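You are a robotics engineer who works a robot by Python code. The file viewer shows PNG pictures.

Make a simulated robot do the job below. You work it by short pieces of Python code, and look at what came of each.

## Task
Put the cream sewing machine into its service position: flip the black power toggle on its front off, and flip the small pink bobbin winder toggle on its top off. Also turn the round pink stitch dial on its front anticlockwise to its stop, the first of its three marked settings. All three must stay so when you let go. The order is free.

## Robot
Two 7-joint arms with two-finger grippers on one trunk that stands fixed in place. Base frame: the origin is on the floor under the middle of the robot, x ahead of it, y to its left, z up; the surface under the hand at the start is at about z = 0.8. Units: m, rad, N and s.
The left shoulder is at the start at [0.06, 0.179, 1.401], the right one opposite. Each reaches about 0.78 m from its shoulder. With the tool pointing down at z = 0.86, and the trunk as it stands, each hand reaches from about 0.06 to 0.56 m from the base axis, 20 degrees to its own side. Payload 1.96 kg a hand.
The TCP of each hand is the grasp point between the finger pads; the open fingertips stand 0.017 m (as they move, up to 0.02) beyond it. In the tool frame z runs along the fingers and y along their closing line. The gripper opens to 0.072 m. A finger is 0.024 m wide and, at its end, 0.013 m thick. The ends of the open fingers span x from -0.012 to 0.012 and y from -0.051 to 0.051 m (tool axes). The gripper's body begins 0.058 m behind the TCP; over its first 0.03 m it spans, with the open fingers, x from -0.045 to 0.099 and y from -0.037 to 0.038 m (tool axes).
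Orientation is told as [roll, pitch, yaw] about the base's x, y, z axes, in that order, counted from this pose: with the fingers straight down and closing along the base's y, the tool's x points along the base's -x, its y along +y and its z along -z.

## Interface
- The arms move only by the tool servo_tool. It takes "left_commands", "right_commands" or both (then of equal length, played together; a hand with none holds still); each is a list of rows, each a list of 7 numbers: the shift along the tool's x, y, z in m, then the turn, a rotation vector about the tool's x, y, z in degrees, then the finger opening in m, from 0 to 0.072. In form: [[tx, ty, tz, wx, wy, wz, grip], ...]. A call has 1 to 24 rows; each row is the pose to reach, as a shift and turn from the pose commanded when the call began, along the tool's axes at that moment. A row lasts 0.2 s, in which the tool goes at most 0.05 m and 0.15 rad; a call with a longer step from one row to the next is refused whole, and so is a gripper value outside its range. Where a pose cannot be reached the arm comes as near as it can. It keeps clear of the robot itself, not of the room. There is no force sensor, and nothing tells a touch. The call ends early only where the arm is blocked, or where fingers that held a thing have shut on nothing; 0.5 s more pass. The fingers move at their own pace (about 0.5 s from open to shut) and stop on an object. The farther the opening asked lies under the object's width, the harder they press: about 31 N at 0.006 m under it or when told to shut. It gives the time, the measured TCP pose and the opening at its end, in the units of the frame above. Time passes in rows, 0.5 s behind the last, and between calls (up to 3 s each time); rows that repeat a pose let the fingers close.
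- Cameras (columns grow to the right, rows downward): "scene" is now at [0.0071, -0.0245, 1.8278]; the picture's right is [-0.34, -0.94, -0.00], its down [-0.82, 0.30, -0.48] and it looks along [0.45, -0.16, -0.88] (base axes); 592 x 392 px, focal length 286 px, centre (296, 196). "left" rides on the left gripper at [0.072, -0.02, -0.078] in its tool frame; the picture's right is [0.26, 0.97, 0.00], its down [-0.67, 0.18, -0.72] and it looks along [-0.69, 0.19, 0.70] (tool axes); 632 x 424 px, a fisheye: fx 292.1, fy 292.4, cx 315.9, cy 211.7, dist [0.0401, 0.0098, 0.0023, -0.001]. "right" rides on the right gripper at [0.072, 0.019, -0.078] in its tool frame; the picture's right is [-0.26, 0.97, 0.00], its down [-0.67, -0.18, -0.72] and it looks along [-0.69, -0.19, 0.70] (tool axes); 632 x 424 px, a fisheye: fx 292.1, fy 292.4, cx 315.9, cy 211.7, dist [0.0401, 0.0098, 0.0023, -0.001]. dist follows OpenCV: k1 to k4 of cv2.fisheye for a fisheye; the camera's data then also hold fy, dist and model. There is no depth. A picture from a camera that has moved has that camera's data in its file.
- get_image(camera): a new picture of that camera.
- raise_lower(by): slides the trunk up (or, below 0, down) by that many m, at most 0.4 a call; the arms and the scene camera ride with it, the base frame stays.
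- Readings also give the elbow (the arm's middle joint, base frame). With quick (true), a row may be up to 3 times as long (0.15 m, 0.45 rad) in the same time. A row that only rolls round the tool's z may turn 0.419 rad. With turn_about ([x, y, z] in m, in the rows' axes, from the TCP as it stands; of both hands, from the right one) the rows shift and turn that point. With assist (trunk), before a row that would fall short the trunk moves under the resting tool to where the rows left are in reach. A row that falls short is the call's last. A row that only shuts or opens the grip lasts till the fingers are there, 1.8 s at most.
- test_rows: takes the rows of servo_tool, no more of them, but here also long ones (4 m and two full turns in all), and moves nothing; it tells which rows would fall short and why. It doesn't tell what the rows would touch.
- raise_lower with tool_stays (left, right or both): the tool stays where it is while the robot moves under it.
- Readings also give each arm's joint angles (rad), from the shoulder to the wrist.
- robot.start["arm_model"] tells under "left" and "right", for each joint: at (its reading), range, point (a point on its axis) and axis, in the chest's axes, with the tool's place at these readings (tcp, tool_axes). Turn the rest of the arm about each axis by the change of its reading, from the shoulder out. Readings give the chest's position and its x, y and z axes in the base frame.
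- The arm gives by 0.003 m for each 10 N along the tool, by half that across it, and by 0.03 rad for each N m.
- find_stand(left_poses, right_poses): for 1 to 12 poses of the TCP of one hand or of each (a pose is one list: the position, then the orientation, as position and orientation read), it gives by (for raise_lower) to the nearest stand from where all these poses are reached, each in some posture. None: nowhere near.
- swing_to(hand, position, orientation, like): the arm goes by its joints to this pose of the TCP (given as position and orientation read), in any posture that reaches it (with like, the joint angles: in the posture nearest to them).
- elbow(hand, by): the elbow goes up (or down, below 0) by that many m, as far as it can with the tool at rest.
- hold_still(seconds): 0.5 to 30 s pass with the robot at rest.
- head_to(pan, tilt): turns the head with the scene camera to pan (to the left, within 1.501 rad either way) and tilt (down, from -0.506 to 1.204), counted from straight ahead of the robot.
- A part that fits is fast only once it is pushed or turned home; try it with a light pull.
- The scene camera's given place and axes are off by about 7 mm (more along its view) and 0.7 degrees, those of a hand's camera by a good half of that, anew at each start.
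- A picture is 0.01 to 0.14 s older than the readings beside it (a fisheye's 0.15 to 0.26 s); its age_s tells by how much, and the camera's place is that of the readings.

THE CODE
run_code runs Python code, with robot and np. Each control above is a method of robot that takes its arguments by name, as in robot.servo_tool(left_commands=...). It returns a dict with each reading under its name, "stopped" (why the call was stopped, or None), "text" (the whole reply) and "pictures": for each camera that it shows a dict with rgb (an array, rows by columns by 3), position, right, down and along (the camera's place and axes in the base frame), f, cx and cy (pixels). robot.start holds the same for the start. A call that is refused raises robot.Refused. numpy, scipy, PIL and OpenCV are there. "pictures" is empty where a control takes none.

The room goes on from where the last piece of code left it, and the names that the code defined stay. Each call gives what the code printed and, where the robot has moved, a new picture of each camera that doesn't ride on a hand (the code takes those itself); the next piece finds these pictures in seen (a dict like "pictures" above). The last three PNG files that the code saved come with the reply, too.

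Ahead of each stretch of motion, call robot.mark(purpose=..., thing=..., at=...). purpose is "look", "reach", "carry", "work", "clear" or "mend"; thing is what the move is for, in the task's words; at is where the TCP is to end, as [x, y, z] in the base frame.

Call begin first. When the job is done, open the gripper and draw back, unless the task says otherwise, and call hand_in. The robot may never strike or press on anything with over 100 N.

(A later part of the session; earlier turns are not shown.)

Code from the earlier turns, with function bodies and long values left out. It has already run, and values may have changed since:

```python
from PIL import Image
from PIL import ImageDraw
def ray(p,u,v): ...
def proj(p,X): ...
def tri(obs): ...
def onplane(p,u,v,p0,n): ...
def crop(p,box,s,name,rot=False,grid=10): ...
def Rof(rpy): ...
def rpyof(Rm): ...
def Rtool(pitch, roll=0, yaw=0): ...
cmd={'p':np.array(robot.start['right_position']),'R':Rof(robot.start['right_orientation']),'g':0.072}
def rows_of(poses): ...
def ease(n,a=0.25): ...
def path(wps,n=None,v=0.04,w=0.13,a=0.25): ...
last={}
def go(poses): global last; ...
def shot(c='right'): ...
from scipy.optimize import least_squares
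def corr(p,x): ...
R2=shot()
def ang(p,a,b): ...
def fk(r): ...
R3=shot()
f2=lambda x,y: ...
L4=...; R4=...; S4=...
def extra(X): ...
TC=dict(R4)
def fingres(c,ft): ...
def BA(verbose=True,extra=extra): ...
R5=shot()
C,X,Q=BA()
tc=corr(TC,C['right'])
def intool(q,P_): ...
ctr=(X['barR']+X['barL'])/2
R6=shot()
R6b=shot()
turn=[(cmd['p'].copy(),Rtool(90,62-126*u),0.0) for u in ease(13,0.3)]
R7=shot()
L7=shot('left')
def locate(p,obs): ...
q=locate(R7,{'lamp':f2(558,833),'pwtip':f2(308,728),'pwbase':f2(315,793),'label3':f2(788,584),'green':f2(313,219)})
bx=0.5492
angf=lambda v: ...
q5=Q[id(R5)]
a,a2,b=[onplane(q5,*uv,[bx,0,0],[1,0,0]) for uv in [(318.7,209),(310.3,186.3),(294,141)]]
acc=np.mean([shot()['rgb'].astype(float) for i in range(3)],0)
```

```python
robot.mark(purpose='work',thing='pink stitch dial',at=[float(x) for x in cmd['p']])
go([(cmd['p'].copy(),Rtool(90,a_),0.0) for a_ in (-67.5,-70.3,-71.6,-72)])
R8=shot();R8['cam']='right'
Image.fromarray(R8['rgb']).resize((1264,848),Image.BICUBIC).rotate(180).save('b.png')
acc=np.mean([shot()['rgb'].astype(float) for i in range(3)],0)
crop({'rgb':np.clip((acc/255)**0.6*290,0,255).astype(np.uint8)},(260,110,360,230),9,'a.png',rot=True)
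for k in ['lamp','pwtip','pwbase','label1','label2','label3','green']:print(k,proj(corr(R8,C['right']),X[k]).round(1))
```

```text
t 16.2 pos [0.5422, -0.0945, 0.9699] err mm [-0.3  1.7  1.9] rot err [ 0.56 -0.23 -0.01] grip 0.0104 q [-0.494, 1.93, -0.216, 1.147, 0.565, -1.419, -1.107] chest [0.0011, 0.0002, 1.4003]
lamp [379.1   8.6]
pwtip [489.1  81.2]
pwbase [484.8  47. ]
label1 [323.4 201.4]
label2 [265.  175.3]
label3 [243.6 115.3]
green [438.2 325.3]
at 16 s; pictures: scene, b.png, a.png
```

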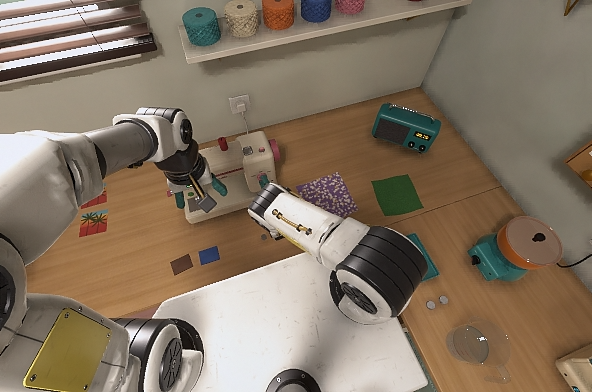

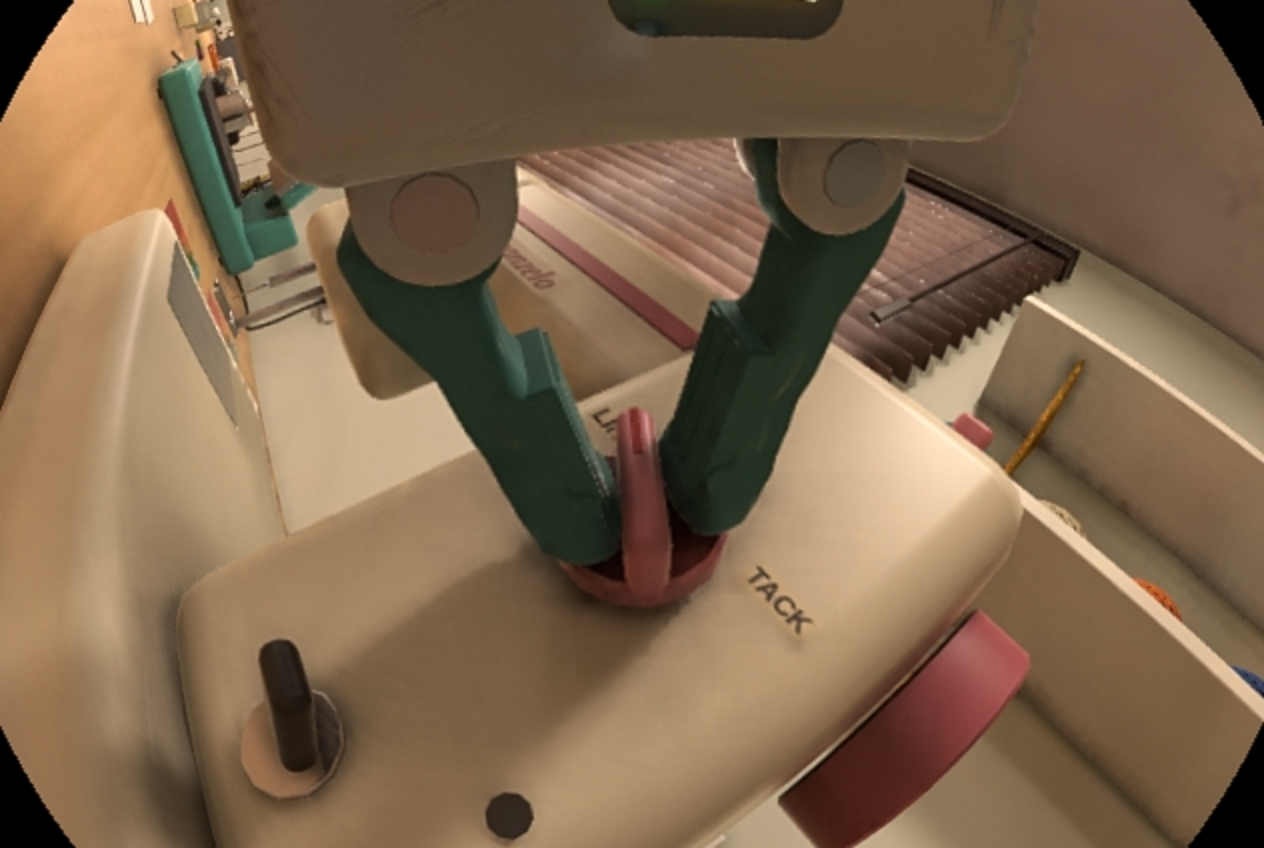

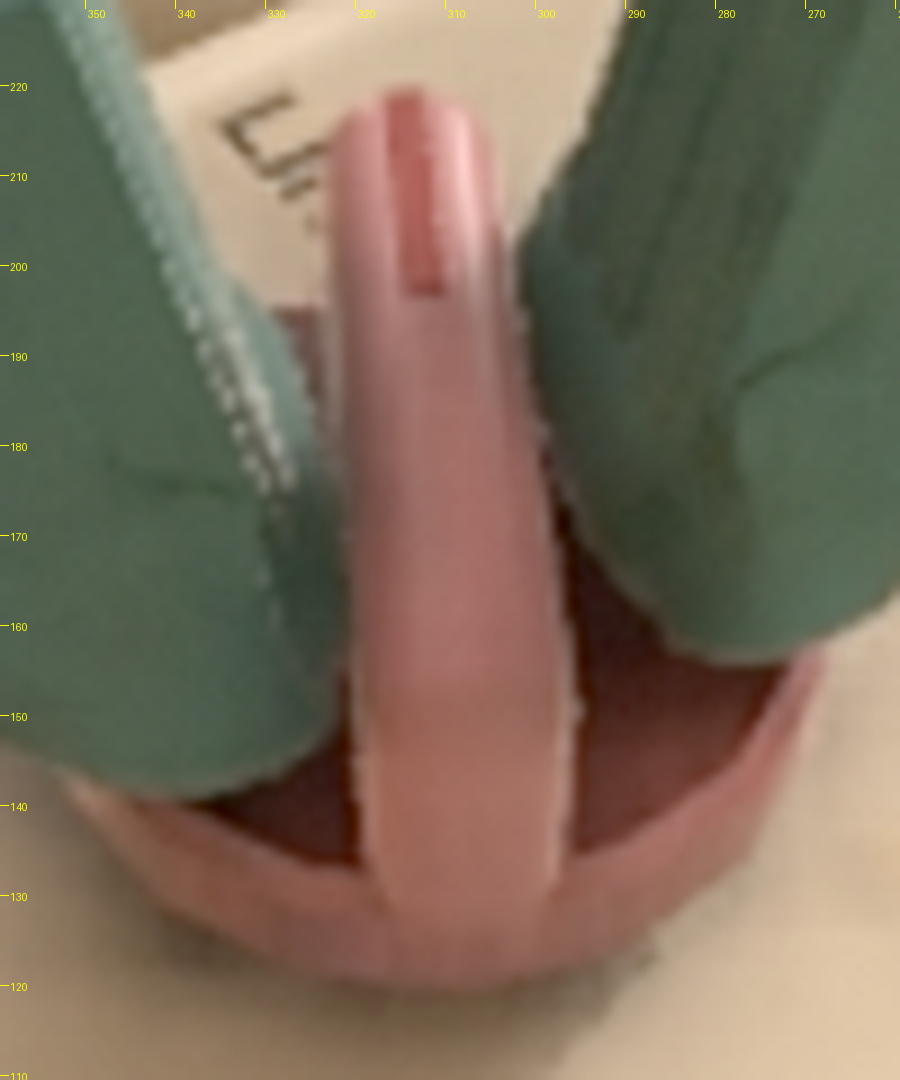

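```python
q=locate(R8,{'lamp':f2(509.5,815.5),'pwtip':f2(286,677),'pwbase':f2(292,744),'label3':f2(779,601)})
a,a2,b=[onplane(q,*uv,[bx,0,0],[1,0,0]) for uv in [(314.6,219),(312.2,196.5),(307.8,150)]]
print(angf(a-b),angf(a-a2))
tc=corr(TC,C['right'])
for xx in (0.0,0.005):
    print(xx,[onplane(tc,*uv,[xx,0,0],[1,0,0])[1:].round(4).tolist() for uv in [(329,146.5),(346,151),(360,170),(378,196),(392,216)]])
print('tip',tri([(Q[id(R4)],151,113),(Q[id(R5)],*f2(1001,519)),(q,*f2(286,677))]))
print('base top z',onplane(Q[id(R5)],*f2(1078,620),[.570,0,0],[1,0,0]),onplane(q,*f2(192,750),[.570,0,0],[1,0,0]))
Rp=Rtool(78,-90)
print(Rp.round(3))
for t in [(0,0.008,0.02),(0,0.0145,0.016),(0,0.018,0.007),(0,0.022,-0.003)]:print((Rp@t).round(4))
```

```text
loc [  2.1  -0.1   1.1  27.8 -16.    1.9] [-0.  -1.8  0.5  1.2 -1.3  0.1  0.8  0.3]
-59.3391295451523 -59.65020661728404
0.0 [[0.0067, 0.0302], [0.0135, 0.0242], [0.0176, 0.0102], [0.0219, -0.005], [0.0247, -0.0148]]
0.005 [[0.0075, 0.0224], [0.0139, 0.0169], [0.0177, 0.0039], [0.0216, -0.0102], [0.0243, -0.0192]]
tip (array([ 0.5482, -0.1016,  0.9011]), [array([0.2, 0.2]), array([-0.3, -0.1]), array([ 0.1, -0. ])])
base top z [ 0.57       -0.09409085  0.87077438] [ 0.57       -0.09382779  0.86925143]
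[[-0.    -0.208  0.978]
 [-1.     0.     0.   ]
 [-0.    -0.978 -0.208]]
[ 0.0179  0.     -0.012 ]
[ 0.0126  0.     -0.0175]
[ 0.0031  0.     -0.0191]
[-0.0075  0.     -0.0209]
at 16 s; pictures: none, as the robot has not moved
```

```python
p0=cmd['p'].copy()
tgt=[0.540,-0.1025,0.928]
ps=path([([0.522,-0.0965,0.966],Rtool(88,-74),0.022),([0.518,-0.100,0.942],Rtool(82,-84),0.0),(tgt,Rtool(78,-90),0.0)],n=8,a=0.25)
ps=[(p,Rm_,0.022 if i<2 else 0.0) for i,(p,Rm_,g) in enumerate(ps)]
print(np.round([p for p,_,_ in ps],4))
t=robot.test_rows(right_commands=rows_of(ps+[([0.540,-0.1025,0.902],Rtool(78,-90),0.0)]))['text'];print(t)
if 'every row' in t:
    robot.mark(purpose='clear',thing='pink stitch dial',at=[float(x) for x in p0])
    go([(p0,cmd['R'],0.022)])
    if last['right_gripper_width']>0.018:
        robot.mark(purpose='reach',thing='black power toggle',at=tgt)
        go(ps)
    R9=shot();L9=shot('left');R9['cam']='right';L9['cam']='left'
    Image.fromarray(R9['rgb']).resize((1264,848),Image.BICUBIC).rotate(-90,expand=True).save('a.png')
    crop(L9,(160,90,230,170),12,'c.png',rot=True)
```

```text
[[ 0.5359 -0.0962  0.9677]
 [ 0.522  -0.0965  0.966 ]
 [ 0.5197 -0.0973  0.9605]
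 [ 0.5184 -0.0985  0.9516]
 [ 0.518  -0.0999  0.9427]
 [ 0.5245 -0.1012  0.9352]
 [ 0.5359 -0.1022  0.9298]
 [ 0.54   -0.1025  0.928 ]]
right hand would fall short: row 9 (row 9: the arm would meet the robot's body; short by 0.026 m and 0.0 rad; the last pose is in reach with the trunk moved by -0.05 m; with assist the robot looks for a place from which the rows are in reach)
at 16 s; pictures: scene
```

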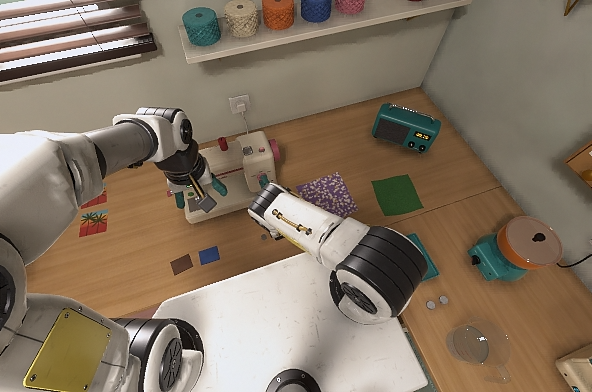

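```python
for pit,yaw in [(72,0),(68,0),(64,0),(60,0),(70,10)]:
    Rp=Rtool(pit,-90,yaw);off=Rp@[0,0.0145,0.016]
    x_=0.5525-off[0];zf=0.8865-off[2]
    ps=path([([0.522,-0.0965,0.966],Rtool(87,-74),0.022),([0.519,-0.100,0.944],Rtool((pit*2+90)/3,-84,yaw*.66),0.0),([x_,-0.1025,zf+0.024],Rp,0.0)],n=9,a=0.25)
    print(pit,yaw,off.round(4),round(x_,4),round(zf,4),robot.test_rows(right_commands=rows_of(ps+[([x_,-0.1025,zf],Rp,0.0),([x_,-0.1025,zf-0.007],Rp,0.0),([0.51,-0.1025,zf+0.02],Rp,0.0),([0.46,-0.14,1.05],Rp,0.0)]))['text'])
```

```text
72 0 [ 0.0107  0.     -0.0187] 0.5418 0.9052 every row is in reach
68 0 [ 0.0094  0.     -0.0194] 0.5431 0.9059 every row is in reach
64 0 [ 0.008  0.    -0.02 ] 0.5445 0.9065 every row is in reach
60 0 [ 0.0066  0.     -0.0206] 0.5459 0.9071 every row is in reach
70 10 [ 0.0099  0.0017 -0.0191] 0.5426 0.9056 every row is in reach
at 16 s; pictures: scene
```

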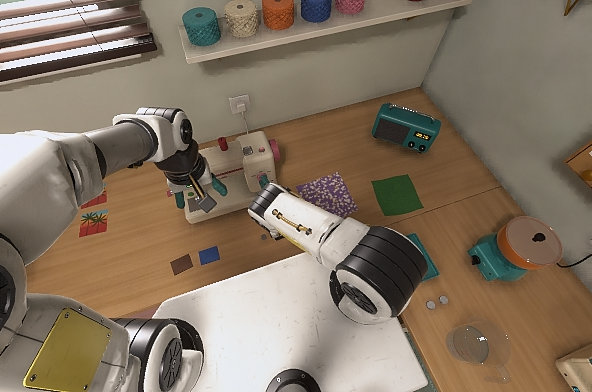

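```python
Rp=Rtool(70,-90)
tgt=[0.5415,-0.1028,0.927]
ps=path([([0.522,-0.0965,0.966],Rtool(88,-73),0.022),([0.519,-0.100,0.942],Rtool(77,-84),0.0),(tgt,Rp,0.0)],n=9,a=0.3)
ps=[(p,Rm_,0.022 if i<2 else 0.0) for i,(p,Rm_,g) in enumerate(ps)]
print(np.round([p for p,_,_ in ps],4))
t=robot.test_rows(right_commands=rows_of(ps+[([0.5415,-0.1028,0.902],Rp,0.0)]))['text'];print(t)
if 'every row' in t:
    robot.mark(purpose='clear',thing='pink stitch dial',at=[float(x) for x in p0])
    go([(p0,cmd['R'],0.022)])
    if last['right_gripper_width']>0.018:
        robot.mark(purpose='reach',thing='black power toggle',at=tgt)
        go(ps)
    R9=shot();L9=shot('left');R9['cam']='right';L9['cam']='left'
    Image.fromarray(R9['rgb']).resize((1264,848),Image.BICUBIC).rotate(-90,expand=True).save('a.png')
    crop(L9,(160,90,230,170),12,'c.png',rot=True)
    for k in ['lamp','pwtip','pwbase','label1','label2','label3','green']:print(k,proj(corr(R9,C['right']),X[k]).round(1))
```

```text
[[ 0.5367 -0.0962  0.9677]
 [ 0.5227 -0.0965  0.9663]
 [ 0.5206 -0.097   0.9621]
 [ 0.5195 -0.0981  0.9549]
 [ 0.5191 -0.0993  0.9467]
 [ 0.5202 -0.1005  0.9392]
 [ 0.5301 -0.1017  0.9325]
 [ 0.5386 -0.1025  0.9284]
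 [ 0.5415 -0.1028  0.927 ]]
every row is in reach
t 17.0 pos [0.5418, -0.0956, 0.9693] err mm [-0.7  0.6  1.3] rot err [-0.01 -0.07  0.05] grip 0.0225 q [-0.494, 1.93, -0.218, 1.15, 0.565, -1.417, -1.114] chest [0.0016, -0.0002, 1.4001]
t 19.2 pos [0.5402, -0.102, 0.9281] err mm [-1.3  0.8  1.1] rot err [ 0.06 -0.07 -0.05] grip 0.0002 q [-0.529, 1.85, -0.274, 1.255, 0.515, -1.061, -1.34] chest [0.002, -0.0001, 1.4001]
lamp [286.2  90.1]
pwtip [372.1 160.6]
pwbase [368.9 127.5]
label1 [215.4 257.9]
label2 [161.3 232.9]
label3 [147.1 174.3]
green [322.6 364.5]
at 19 s; pictures: scene, a.png, c.png
```

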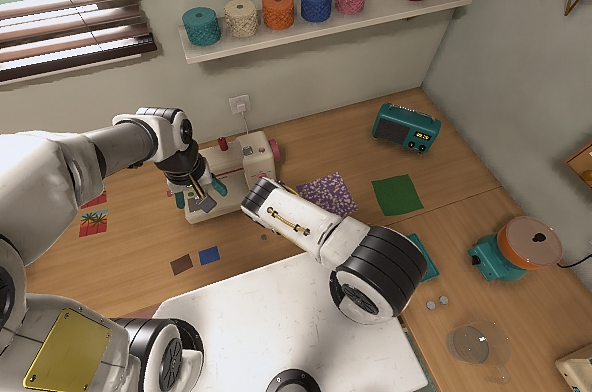

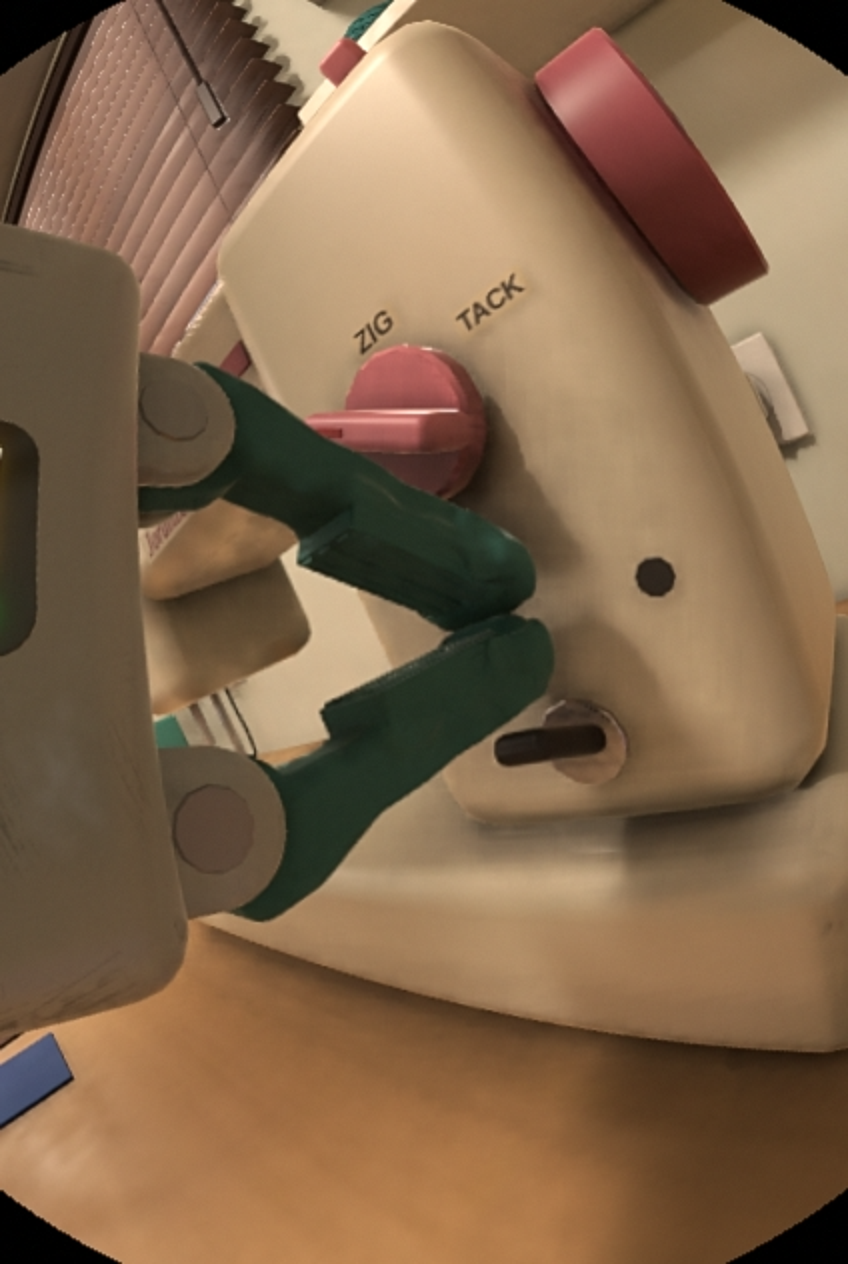

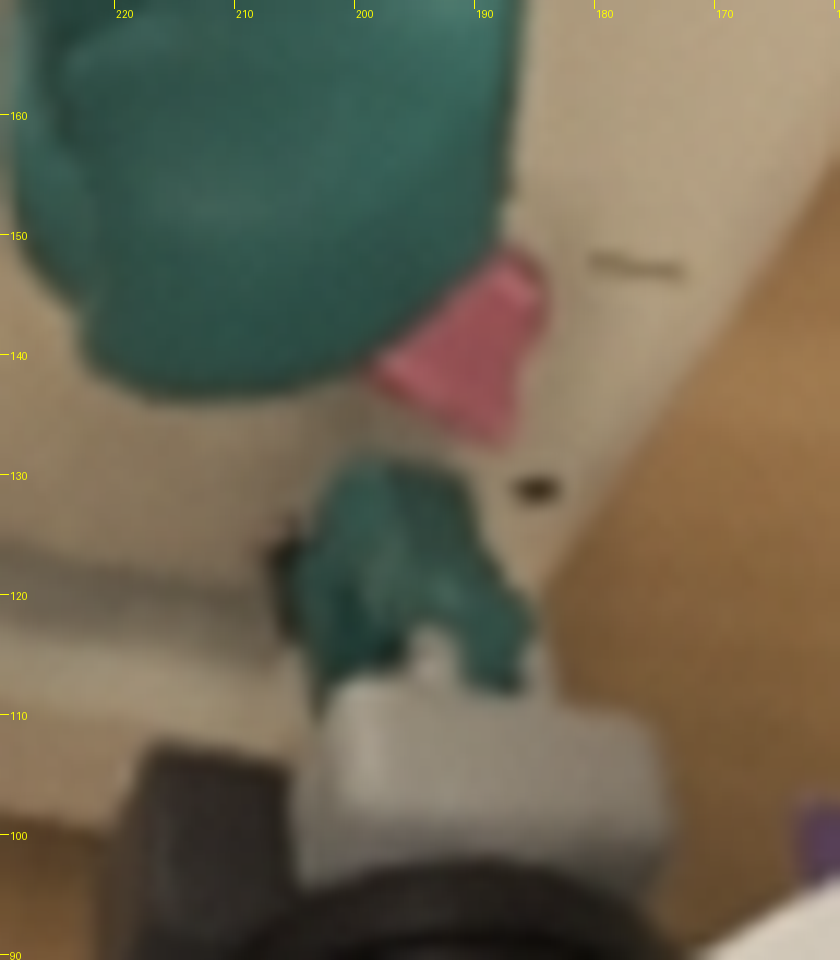

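```python
tgt=[0.542,-0.103,0.904]
robot.mark(purpose='work',thing='black power toggle',at=tgt)
go(path([(tgt,Rp,0.0)],n=6,a=0.3))
R10=shot();L10=shot('left');R10['cam']='right';L10['cam']='left'
Image.fromarray(R10['rgb']).resize((1264,848),Image.BICUBIC).rotate(-90,expand=True).save('a.png')
crop({'rgb':np.clip((R10['rgb']/255)**0.6*290,0,255).astype(np.uint8)},(200,70,400,220),6,'b.png')
for k in ['lamp','pwtip','pwbase','label1','label2','label3','green']:print(k,proj(corr(R10,C['right']),X[k]).round(1))
print('expected off tip',proj(corr(R10,C['right']),[0.548,-0.1016,0.8805]))
```

```text
t 20.9 pos [0.5409, -0.1021, 0.9058] err mm [-1.1  0.9  1.8] rot err [ 0.11 -0.19 -0.05] grip 0.0002 q [-0.456, 1.943, -0.222, 1.103, 0.485, -1.049, -1.419] chest [0.003, -0.0008, 1.4015]
lamp [231.  116.9]
pwtip [319.8 187.6]
pwbase [324.2 149.1]
label1 [179.8 276.9]
label2 [124.9 254.4]
label3 [104.8 201.7]
green [304.6 373.1]
expected off tip [368.95108184 165.07200054]
at 21 s; pictures: scene, a.png, b.png
```

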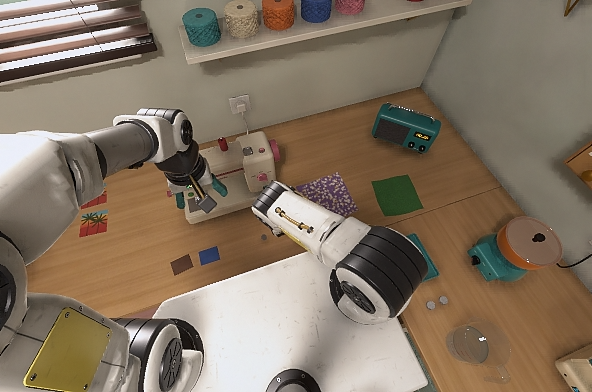

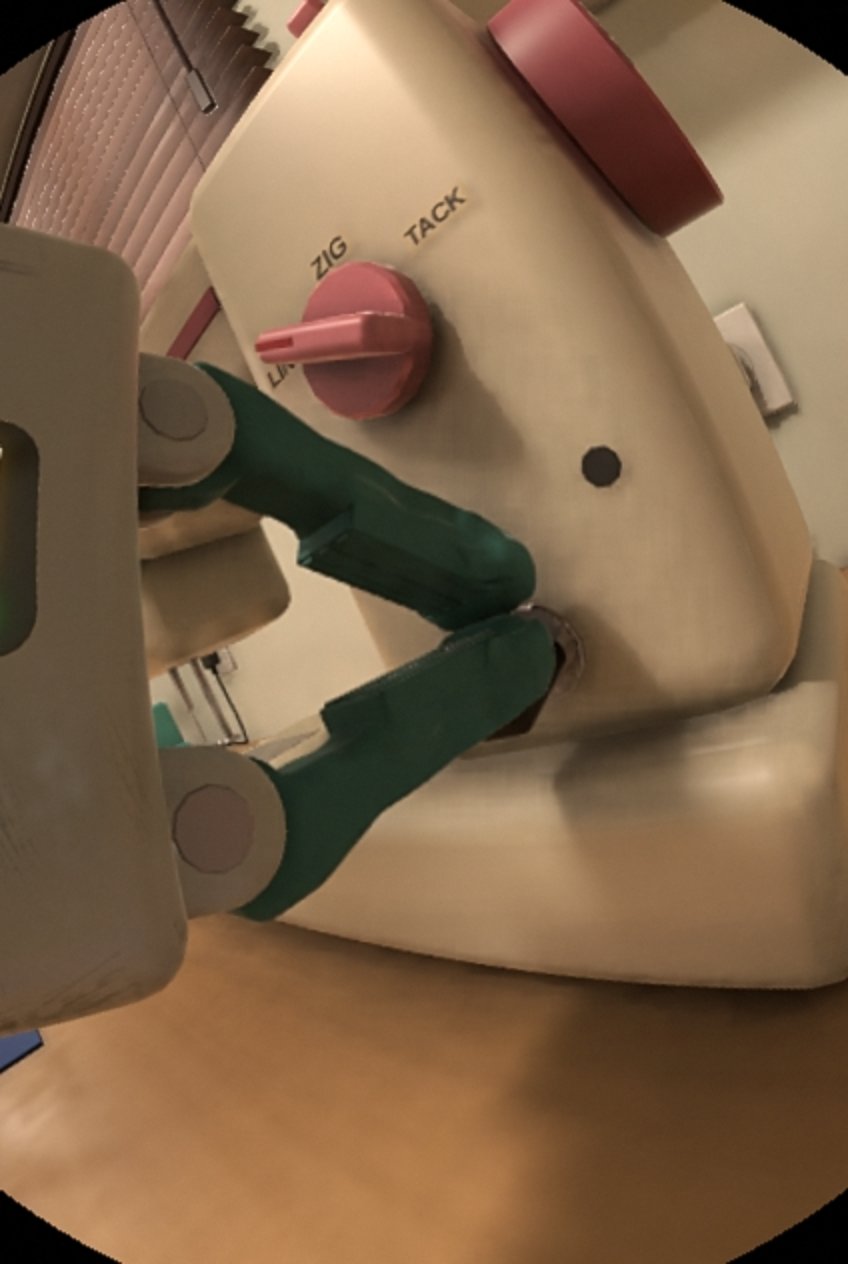

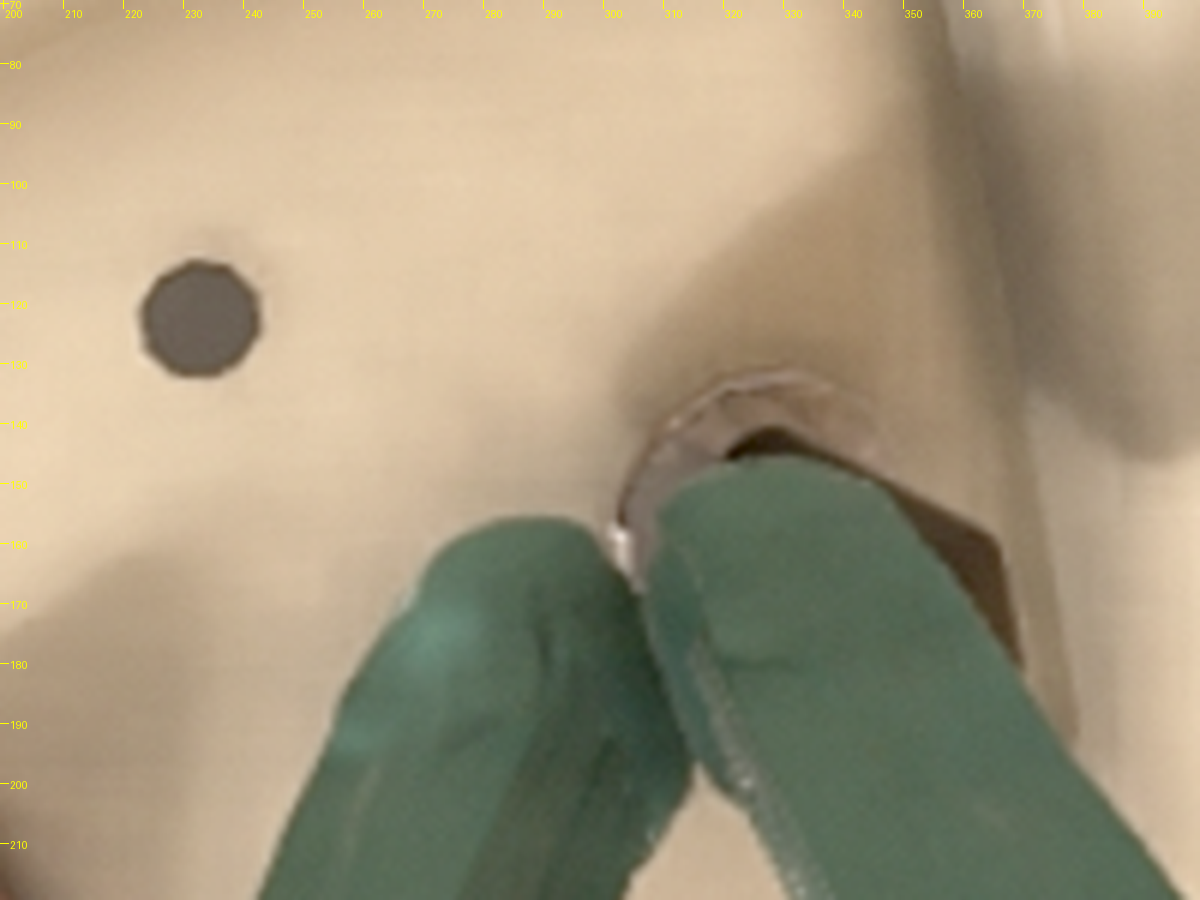

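```python
g2=lambda x,y:(y/2-.5,423.5-x/2)
q9=locate(R9,{'lamp':g2(655.5,577),'pwbase':g2(584,742),'label3':g2(490,304),'label2':g2(375,331)})
q10=locate(R10,{'lamp':(233,122.5),'pwbase':(324.5,153),'label3':g2(434,217),'label2':g2(329,257)})
def lever(ang,piv=X['pwbase'],Ln=0.025,w=0.007,th=0.003):
    a=np.radians(ang);d=np.array([-np.cos(a),0,np.sin(a)]);n=np.array([np.sin(a),0,np.cos(a)])
    return [[piv+d*l+np.array([0,w*sy,0])+n*th*sn for sy,sn in((-1,-1),(-1,1),(1,1),(1,-1))] for l in(0,Ln)]
def overlay(p,q,box,s,angs):
    im=crop({'rgb':np.clip((p['rgb']/255)**0.6*290,0,255).astype(np.uint8)},box,s,'t.png');d=ImageDraw.Draw(im)
    for an,col in zip(angs,['red','lime','blue']):
        A,B=[[tuple((proj(q,x)-box[:2]+.5)*s) for x in f] for f in lever(an)]
        d.line(B+[B[0]],fill=col)
        for i in range(4):d.line([A[i],B[i]],fill=col)
    return im
a=overlay(R9,q9,(320,90,410,200),8,[25]);b=overlay(R10,q10,(300,110,390,220),8,[-10,-17,-25])
im=Image.new('RGB',(1440,880));im.paste(a,(0,0));im.paste(b,(720,0));im.save('t.png')
```

```text
loc [  0.4  -1.   -1.5   4.5 -10.    0.6] [ 0.3 -0.4 -0.3  0.3 -0.3  0.1  0.3 -0. ]
loc [-0.8 -0.3 -1.7  8.6  2.   9.5] [-0.2 -0.2  0.2  0.2  0.1  0.3 -0.1 -0.3]
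at 21 s; pictures: t.png
```

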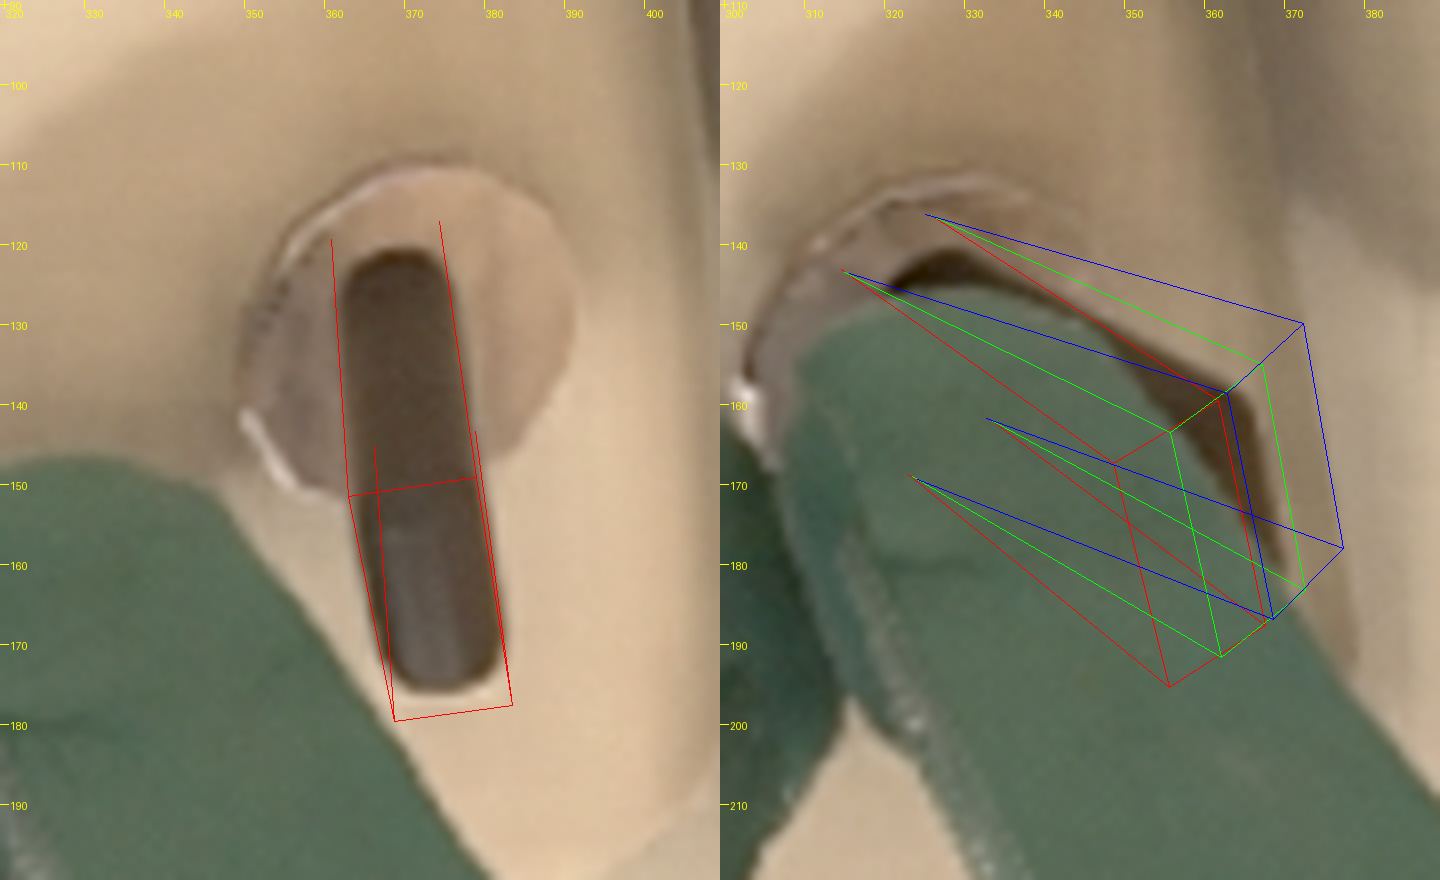

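```python
tgt=[0.5425,-0.103,0.9015]
robot.mark(purpose='work',thing='black power toggle',at=tgt)
go([([0.5424,-0.103,0.902],Rp,0.0),(tgt,Rp,0.0)])
R11=shot();R11['cam']='right'
Image.fromarray(R11['rgb']).resize((1264,848),Image.BICUBIC).rotate(-90,expand=True).save('a.png')
crop({'rgb':np.clip((R11['rgb']/255)**0.6*290,0,255).astype(np.uint8)},(200,70,400,220),6,'b.png')
```

```text
t 21.6 pos [0.5422, -0.1026, 0.9027] err mm [-0.3  0.4  1.2] rot err [ 0.11 -0.02 -0.05] grip 0.0002 q [-0.431, 1.948, -0.197, 1.087, 0.461, -1.052, -1.44] chest [0.003, -0.0008, 1.4012]
at 22 s; pictures: scene, a.png, b.png
```

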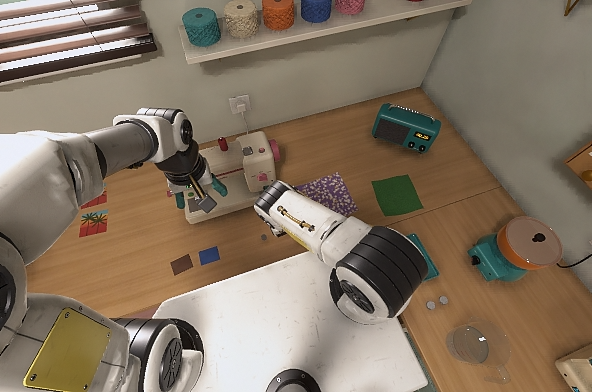

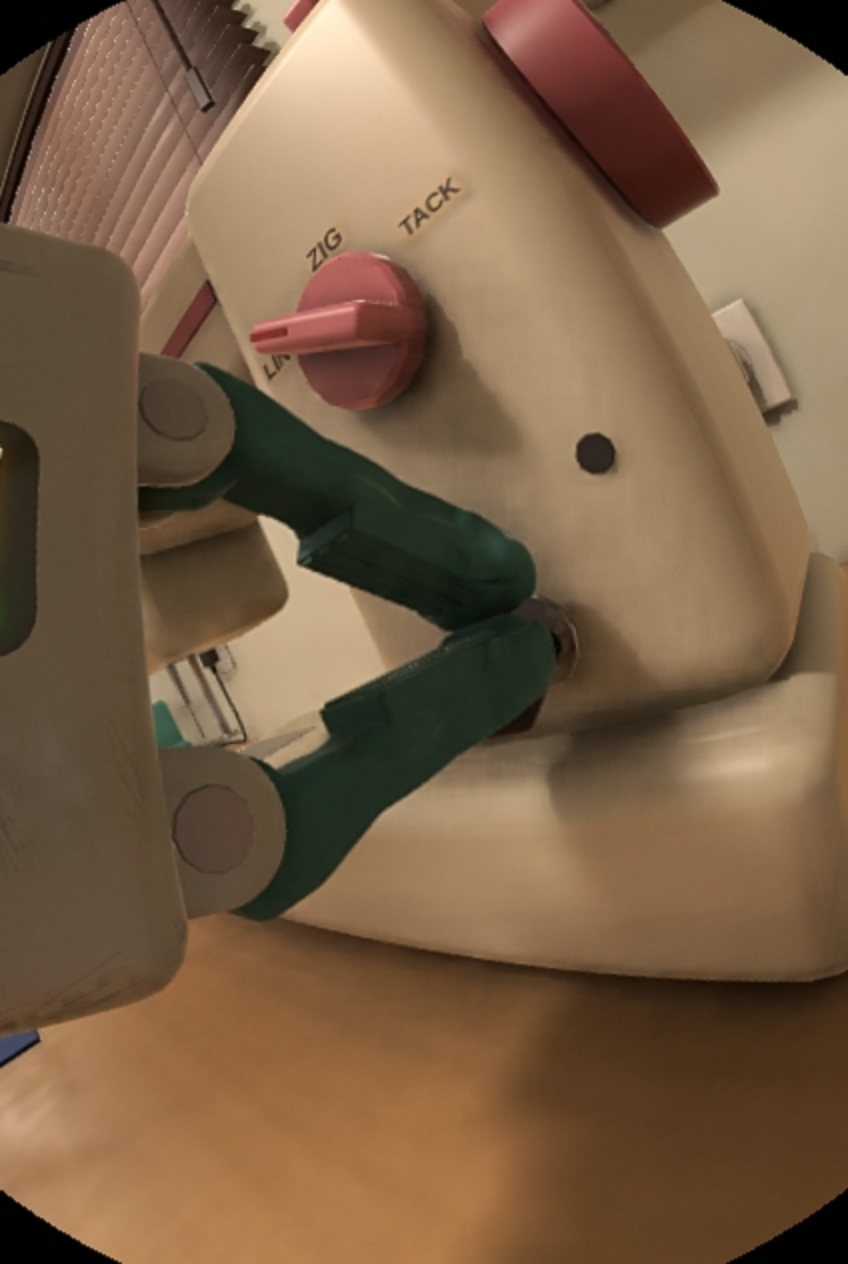

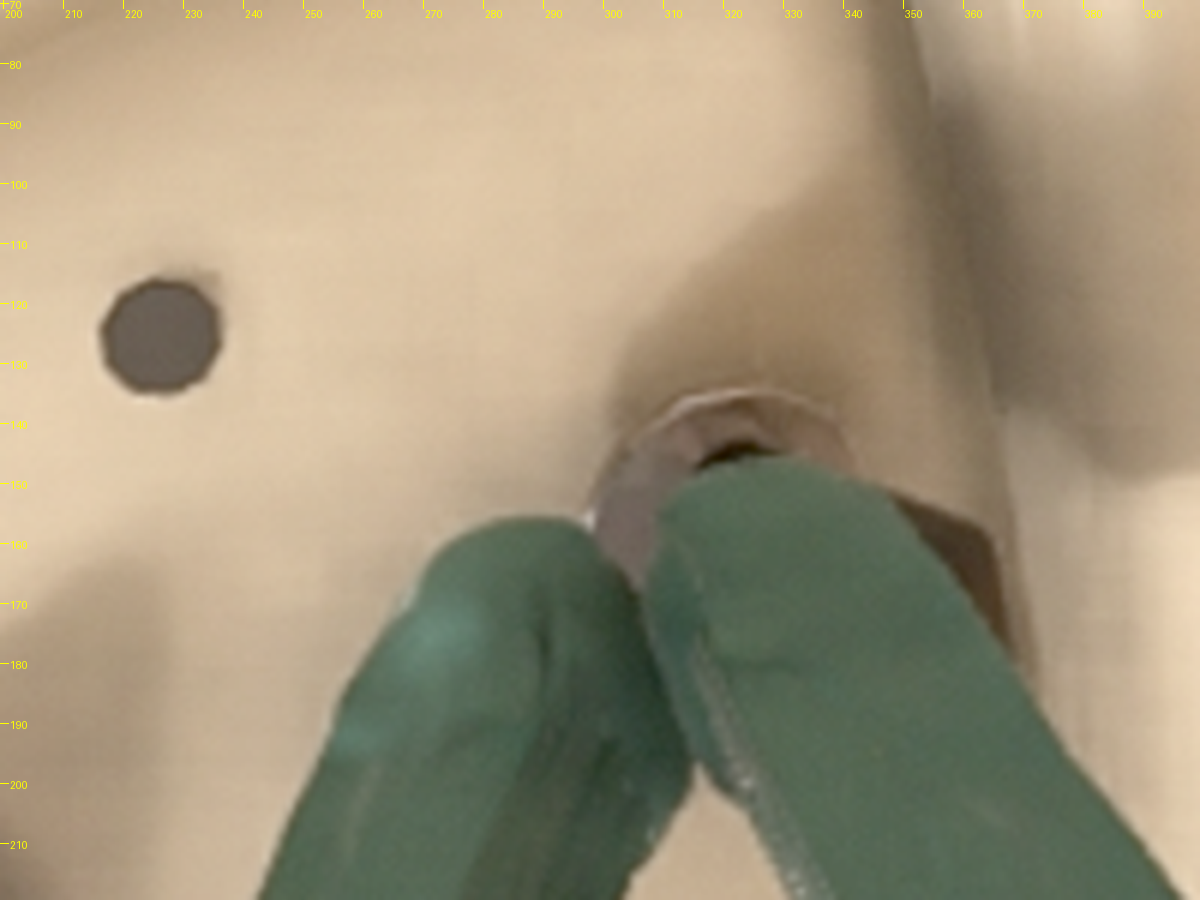

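```python
q11=locate(R11,{'lamp':(226.2,125.3),'pwbase':(319.5,155.5),'label3':g2(429,207),'label2':g2(324,249)})
b=overlay(R11,q11,(300,110,390,220),8,[-17,-25,-32]);b.save('t.png')
# bobbin lever overlays: before (R1,R2) and after (R3,R4,R5)
def blever(ang,piv=X['bobbase'],Ln=0.0235,w=0.007,th=0.003):
    a=np.radians(ang);d=np.array([np.sin(a),0,np.cos(a)]);n=np.array([np.cos(a),0,-np.sin(a)])
    return [[piv+d*l+np.array([0,w*sy,0])+n*th*sn for sy,sn in((-1,-1),(-1,1),(1,1),(1,-1))] for l in(0,Ln)]
def ov2(p,q,h,angs):
    c=proj(q,X['bobbase']+[0,0,.012]).astype(int);box=(c[0]-h,c[1]-h,c[0]+h,c[1]+h);s=300//h
    im=crop(p,box,s,'u.png');d=ImageDraw.Draw(im)
    for an,col in zip(angs,['red','lime','blue']):
        A,B=[[tuple((proj(q,x)-box[:2]+.5)*s) for x in f] for f in blever(an)]
        d.line(B+[B[0]],fill=col)
        for i in range(4):d.line([A[i],B[i]],fill=col)
    return im
ims=[ov2(R2,Q[id(R2)],60,[22,30]),ov2(R3,Q[id(R3)],50,[-15,-22,-30]),ov2(R4,Q[id(R4)],30,[-15,-22,-30]),ov2(R9,q9,30,[-15,-22,-30])]
im=Image.new('RGB',(1200,1200))
for i,x in enumerate(ims):im.paste(x,(i%2*600,i//2*600))
im.save('u.png')
T=tri([(Q[id(R3)],298,152),(Q[id(R4)],*f2(352,512)),(Q[id(L4)],159.7,198.3),(Q[id(S4)],261.3,148.8)]);print(T,np.degrees(np.arctan2(T[0][0]-X['bobbase'][0],T[0][2]-X['bobbase'][2])),np.degrees(np.arctan2(X['bobtip'][0]-X['bobbase'][0],X['bobtip'][2]-X['bobbase'][2])))
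```

```text
loc [ 0.6  0.2 -1.3  9.6 -2.8  5.9] [ 0.  -0.2  0.1  0.1  0.2  0.7 -0.4 -0.6]
(array([ 0.5881, -0.1157,  1.0928]), [array([-0.5, -5.2]), array([ 1. , -1.6]), array([-0.6, -0.1]), array([ 0.1, -0.4])]) -29.745589988078784 31.027339448991988
at 22 s; pictures: t.png, u.png
```

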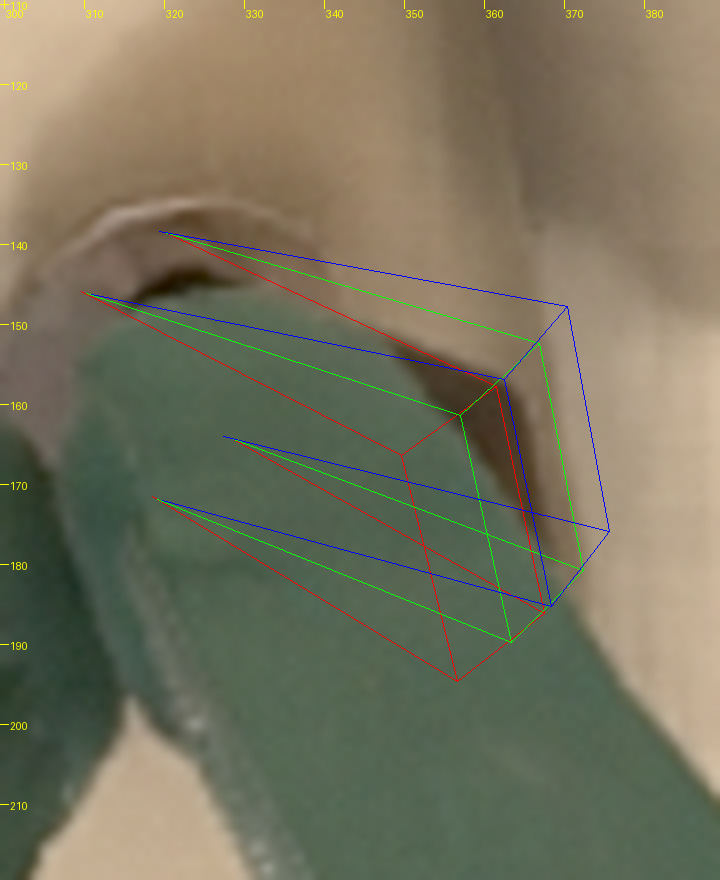

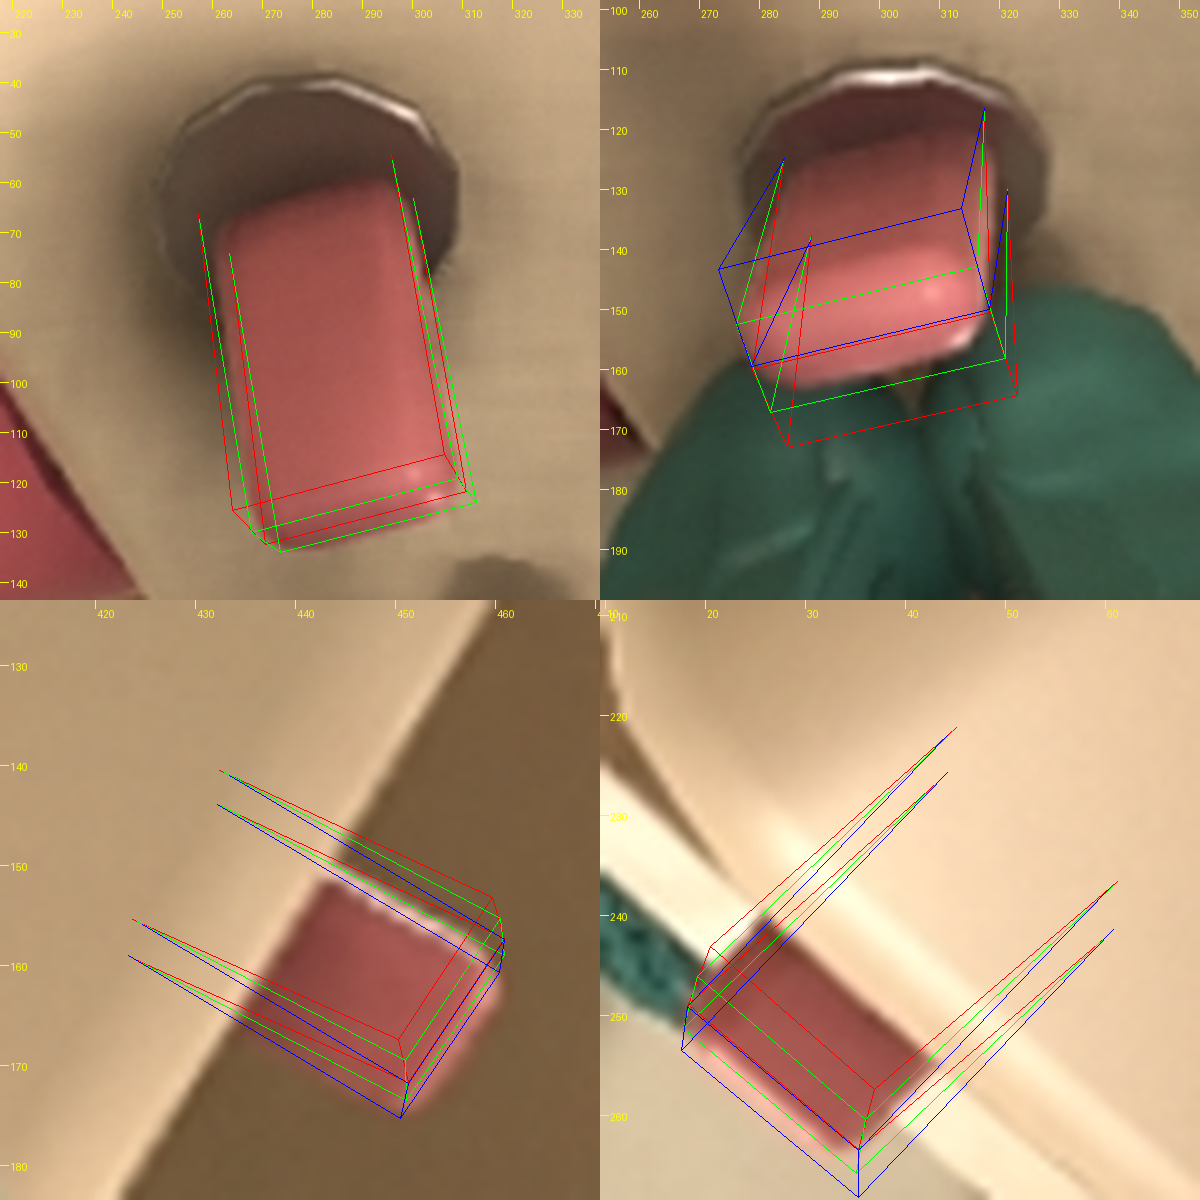

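```python
tgt=[0.45,-0.16,0.965]
print([proj(tc,Rp.T@(np.array(x)-tgt)).round() for x in ([.548,-.102,.881],X['pwbase'],ctr,[.589,-.116,1.093])])
ps=path([([0.533,-0.103,0.912],Rp,0.0),([0.50,-0.115,0.93],Rp,0.0),(tgt,Rp,0.072)],n=7,a=0.35)
ps=[(p,Rm_,0.072 if p[0]<0.515 else 0.0) for p,Rm_,g in ps]
print(np.round([[*p,g] for p,_,g in ps],4))
t=robot.test_rows(right_commands=rows_of(ps))['text'];print(t)
if 'every row' in t:
    robot.mark(purpose='clear',thing='cream sewing machine',at=tgt)
    go(ps)
    R12=shot();L12=shot('left');S12=shot('scene');R12['cam']='right';L12['cam']='left';S12['cam']='scene'
    Image.fromarray(R12['rgb']).resize((1264,848),Image.BICUBIC).rotate(-90,expand=True).save('a.png')
    crop(L12,(135,90,245,220),8,'c.png',rot=True)
    crop(S12,(230,125,290,205),14,'b.png')
```

```text
[array([390., 134.]), array([366., 127.]), array([286., 184.]), array([139., 204.])]
[[ 0.5388 -0.103   0.9062  0.    ]
 [ 0.5258 -0.104   0.9169  0.    ]
 [ 0.5023 -0.1138  0.9286  0.072 ]
 [ 0.4816 -0.1267  0.9417  0.072 ]
 [ 0.4635 -0.1431  0.9543  0.072 ]
 [ 0.4532 -0.1556  0.9623  0.072 ]
 [ 0.45   -0.16    0.965   0.072 ]]
every row is in reach
t 23.5 pos [0.4489, -0.1602, 0.9672] err mm [-1.1 -0.2  2.2] rot err [-0.23 -0.07  0.13] grip 0.0722 q [-0.478, 1.712, -0.236, 1.759, 0.382, -1.428, -1.213] chest [0.0029, -0.0008, 1.4012]
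at 24 s; pictures: scene, a.png, c.png, b.png
```

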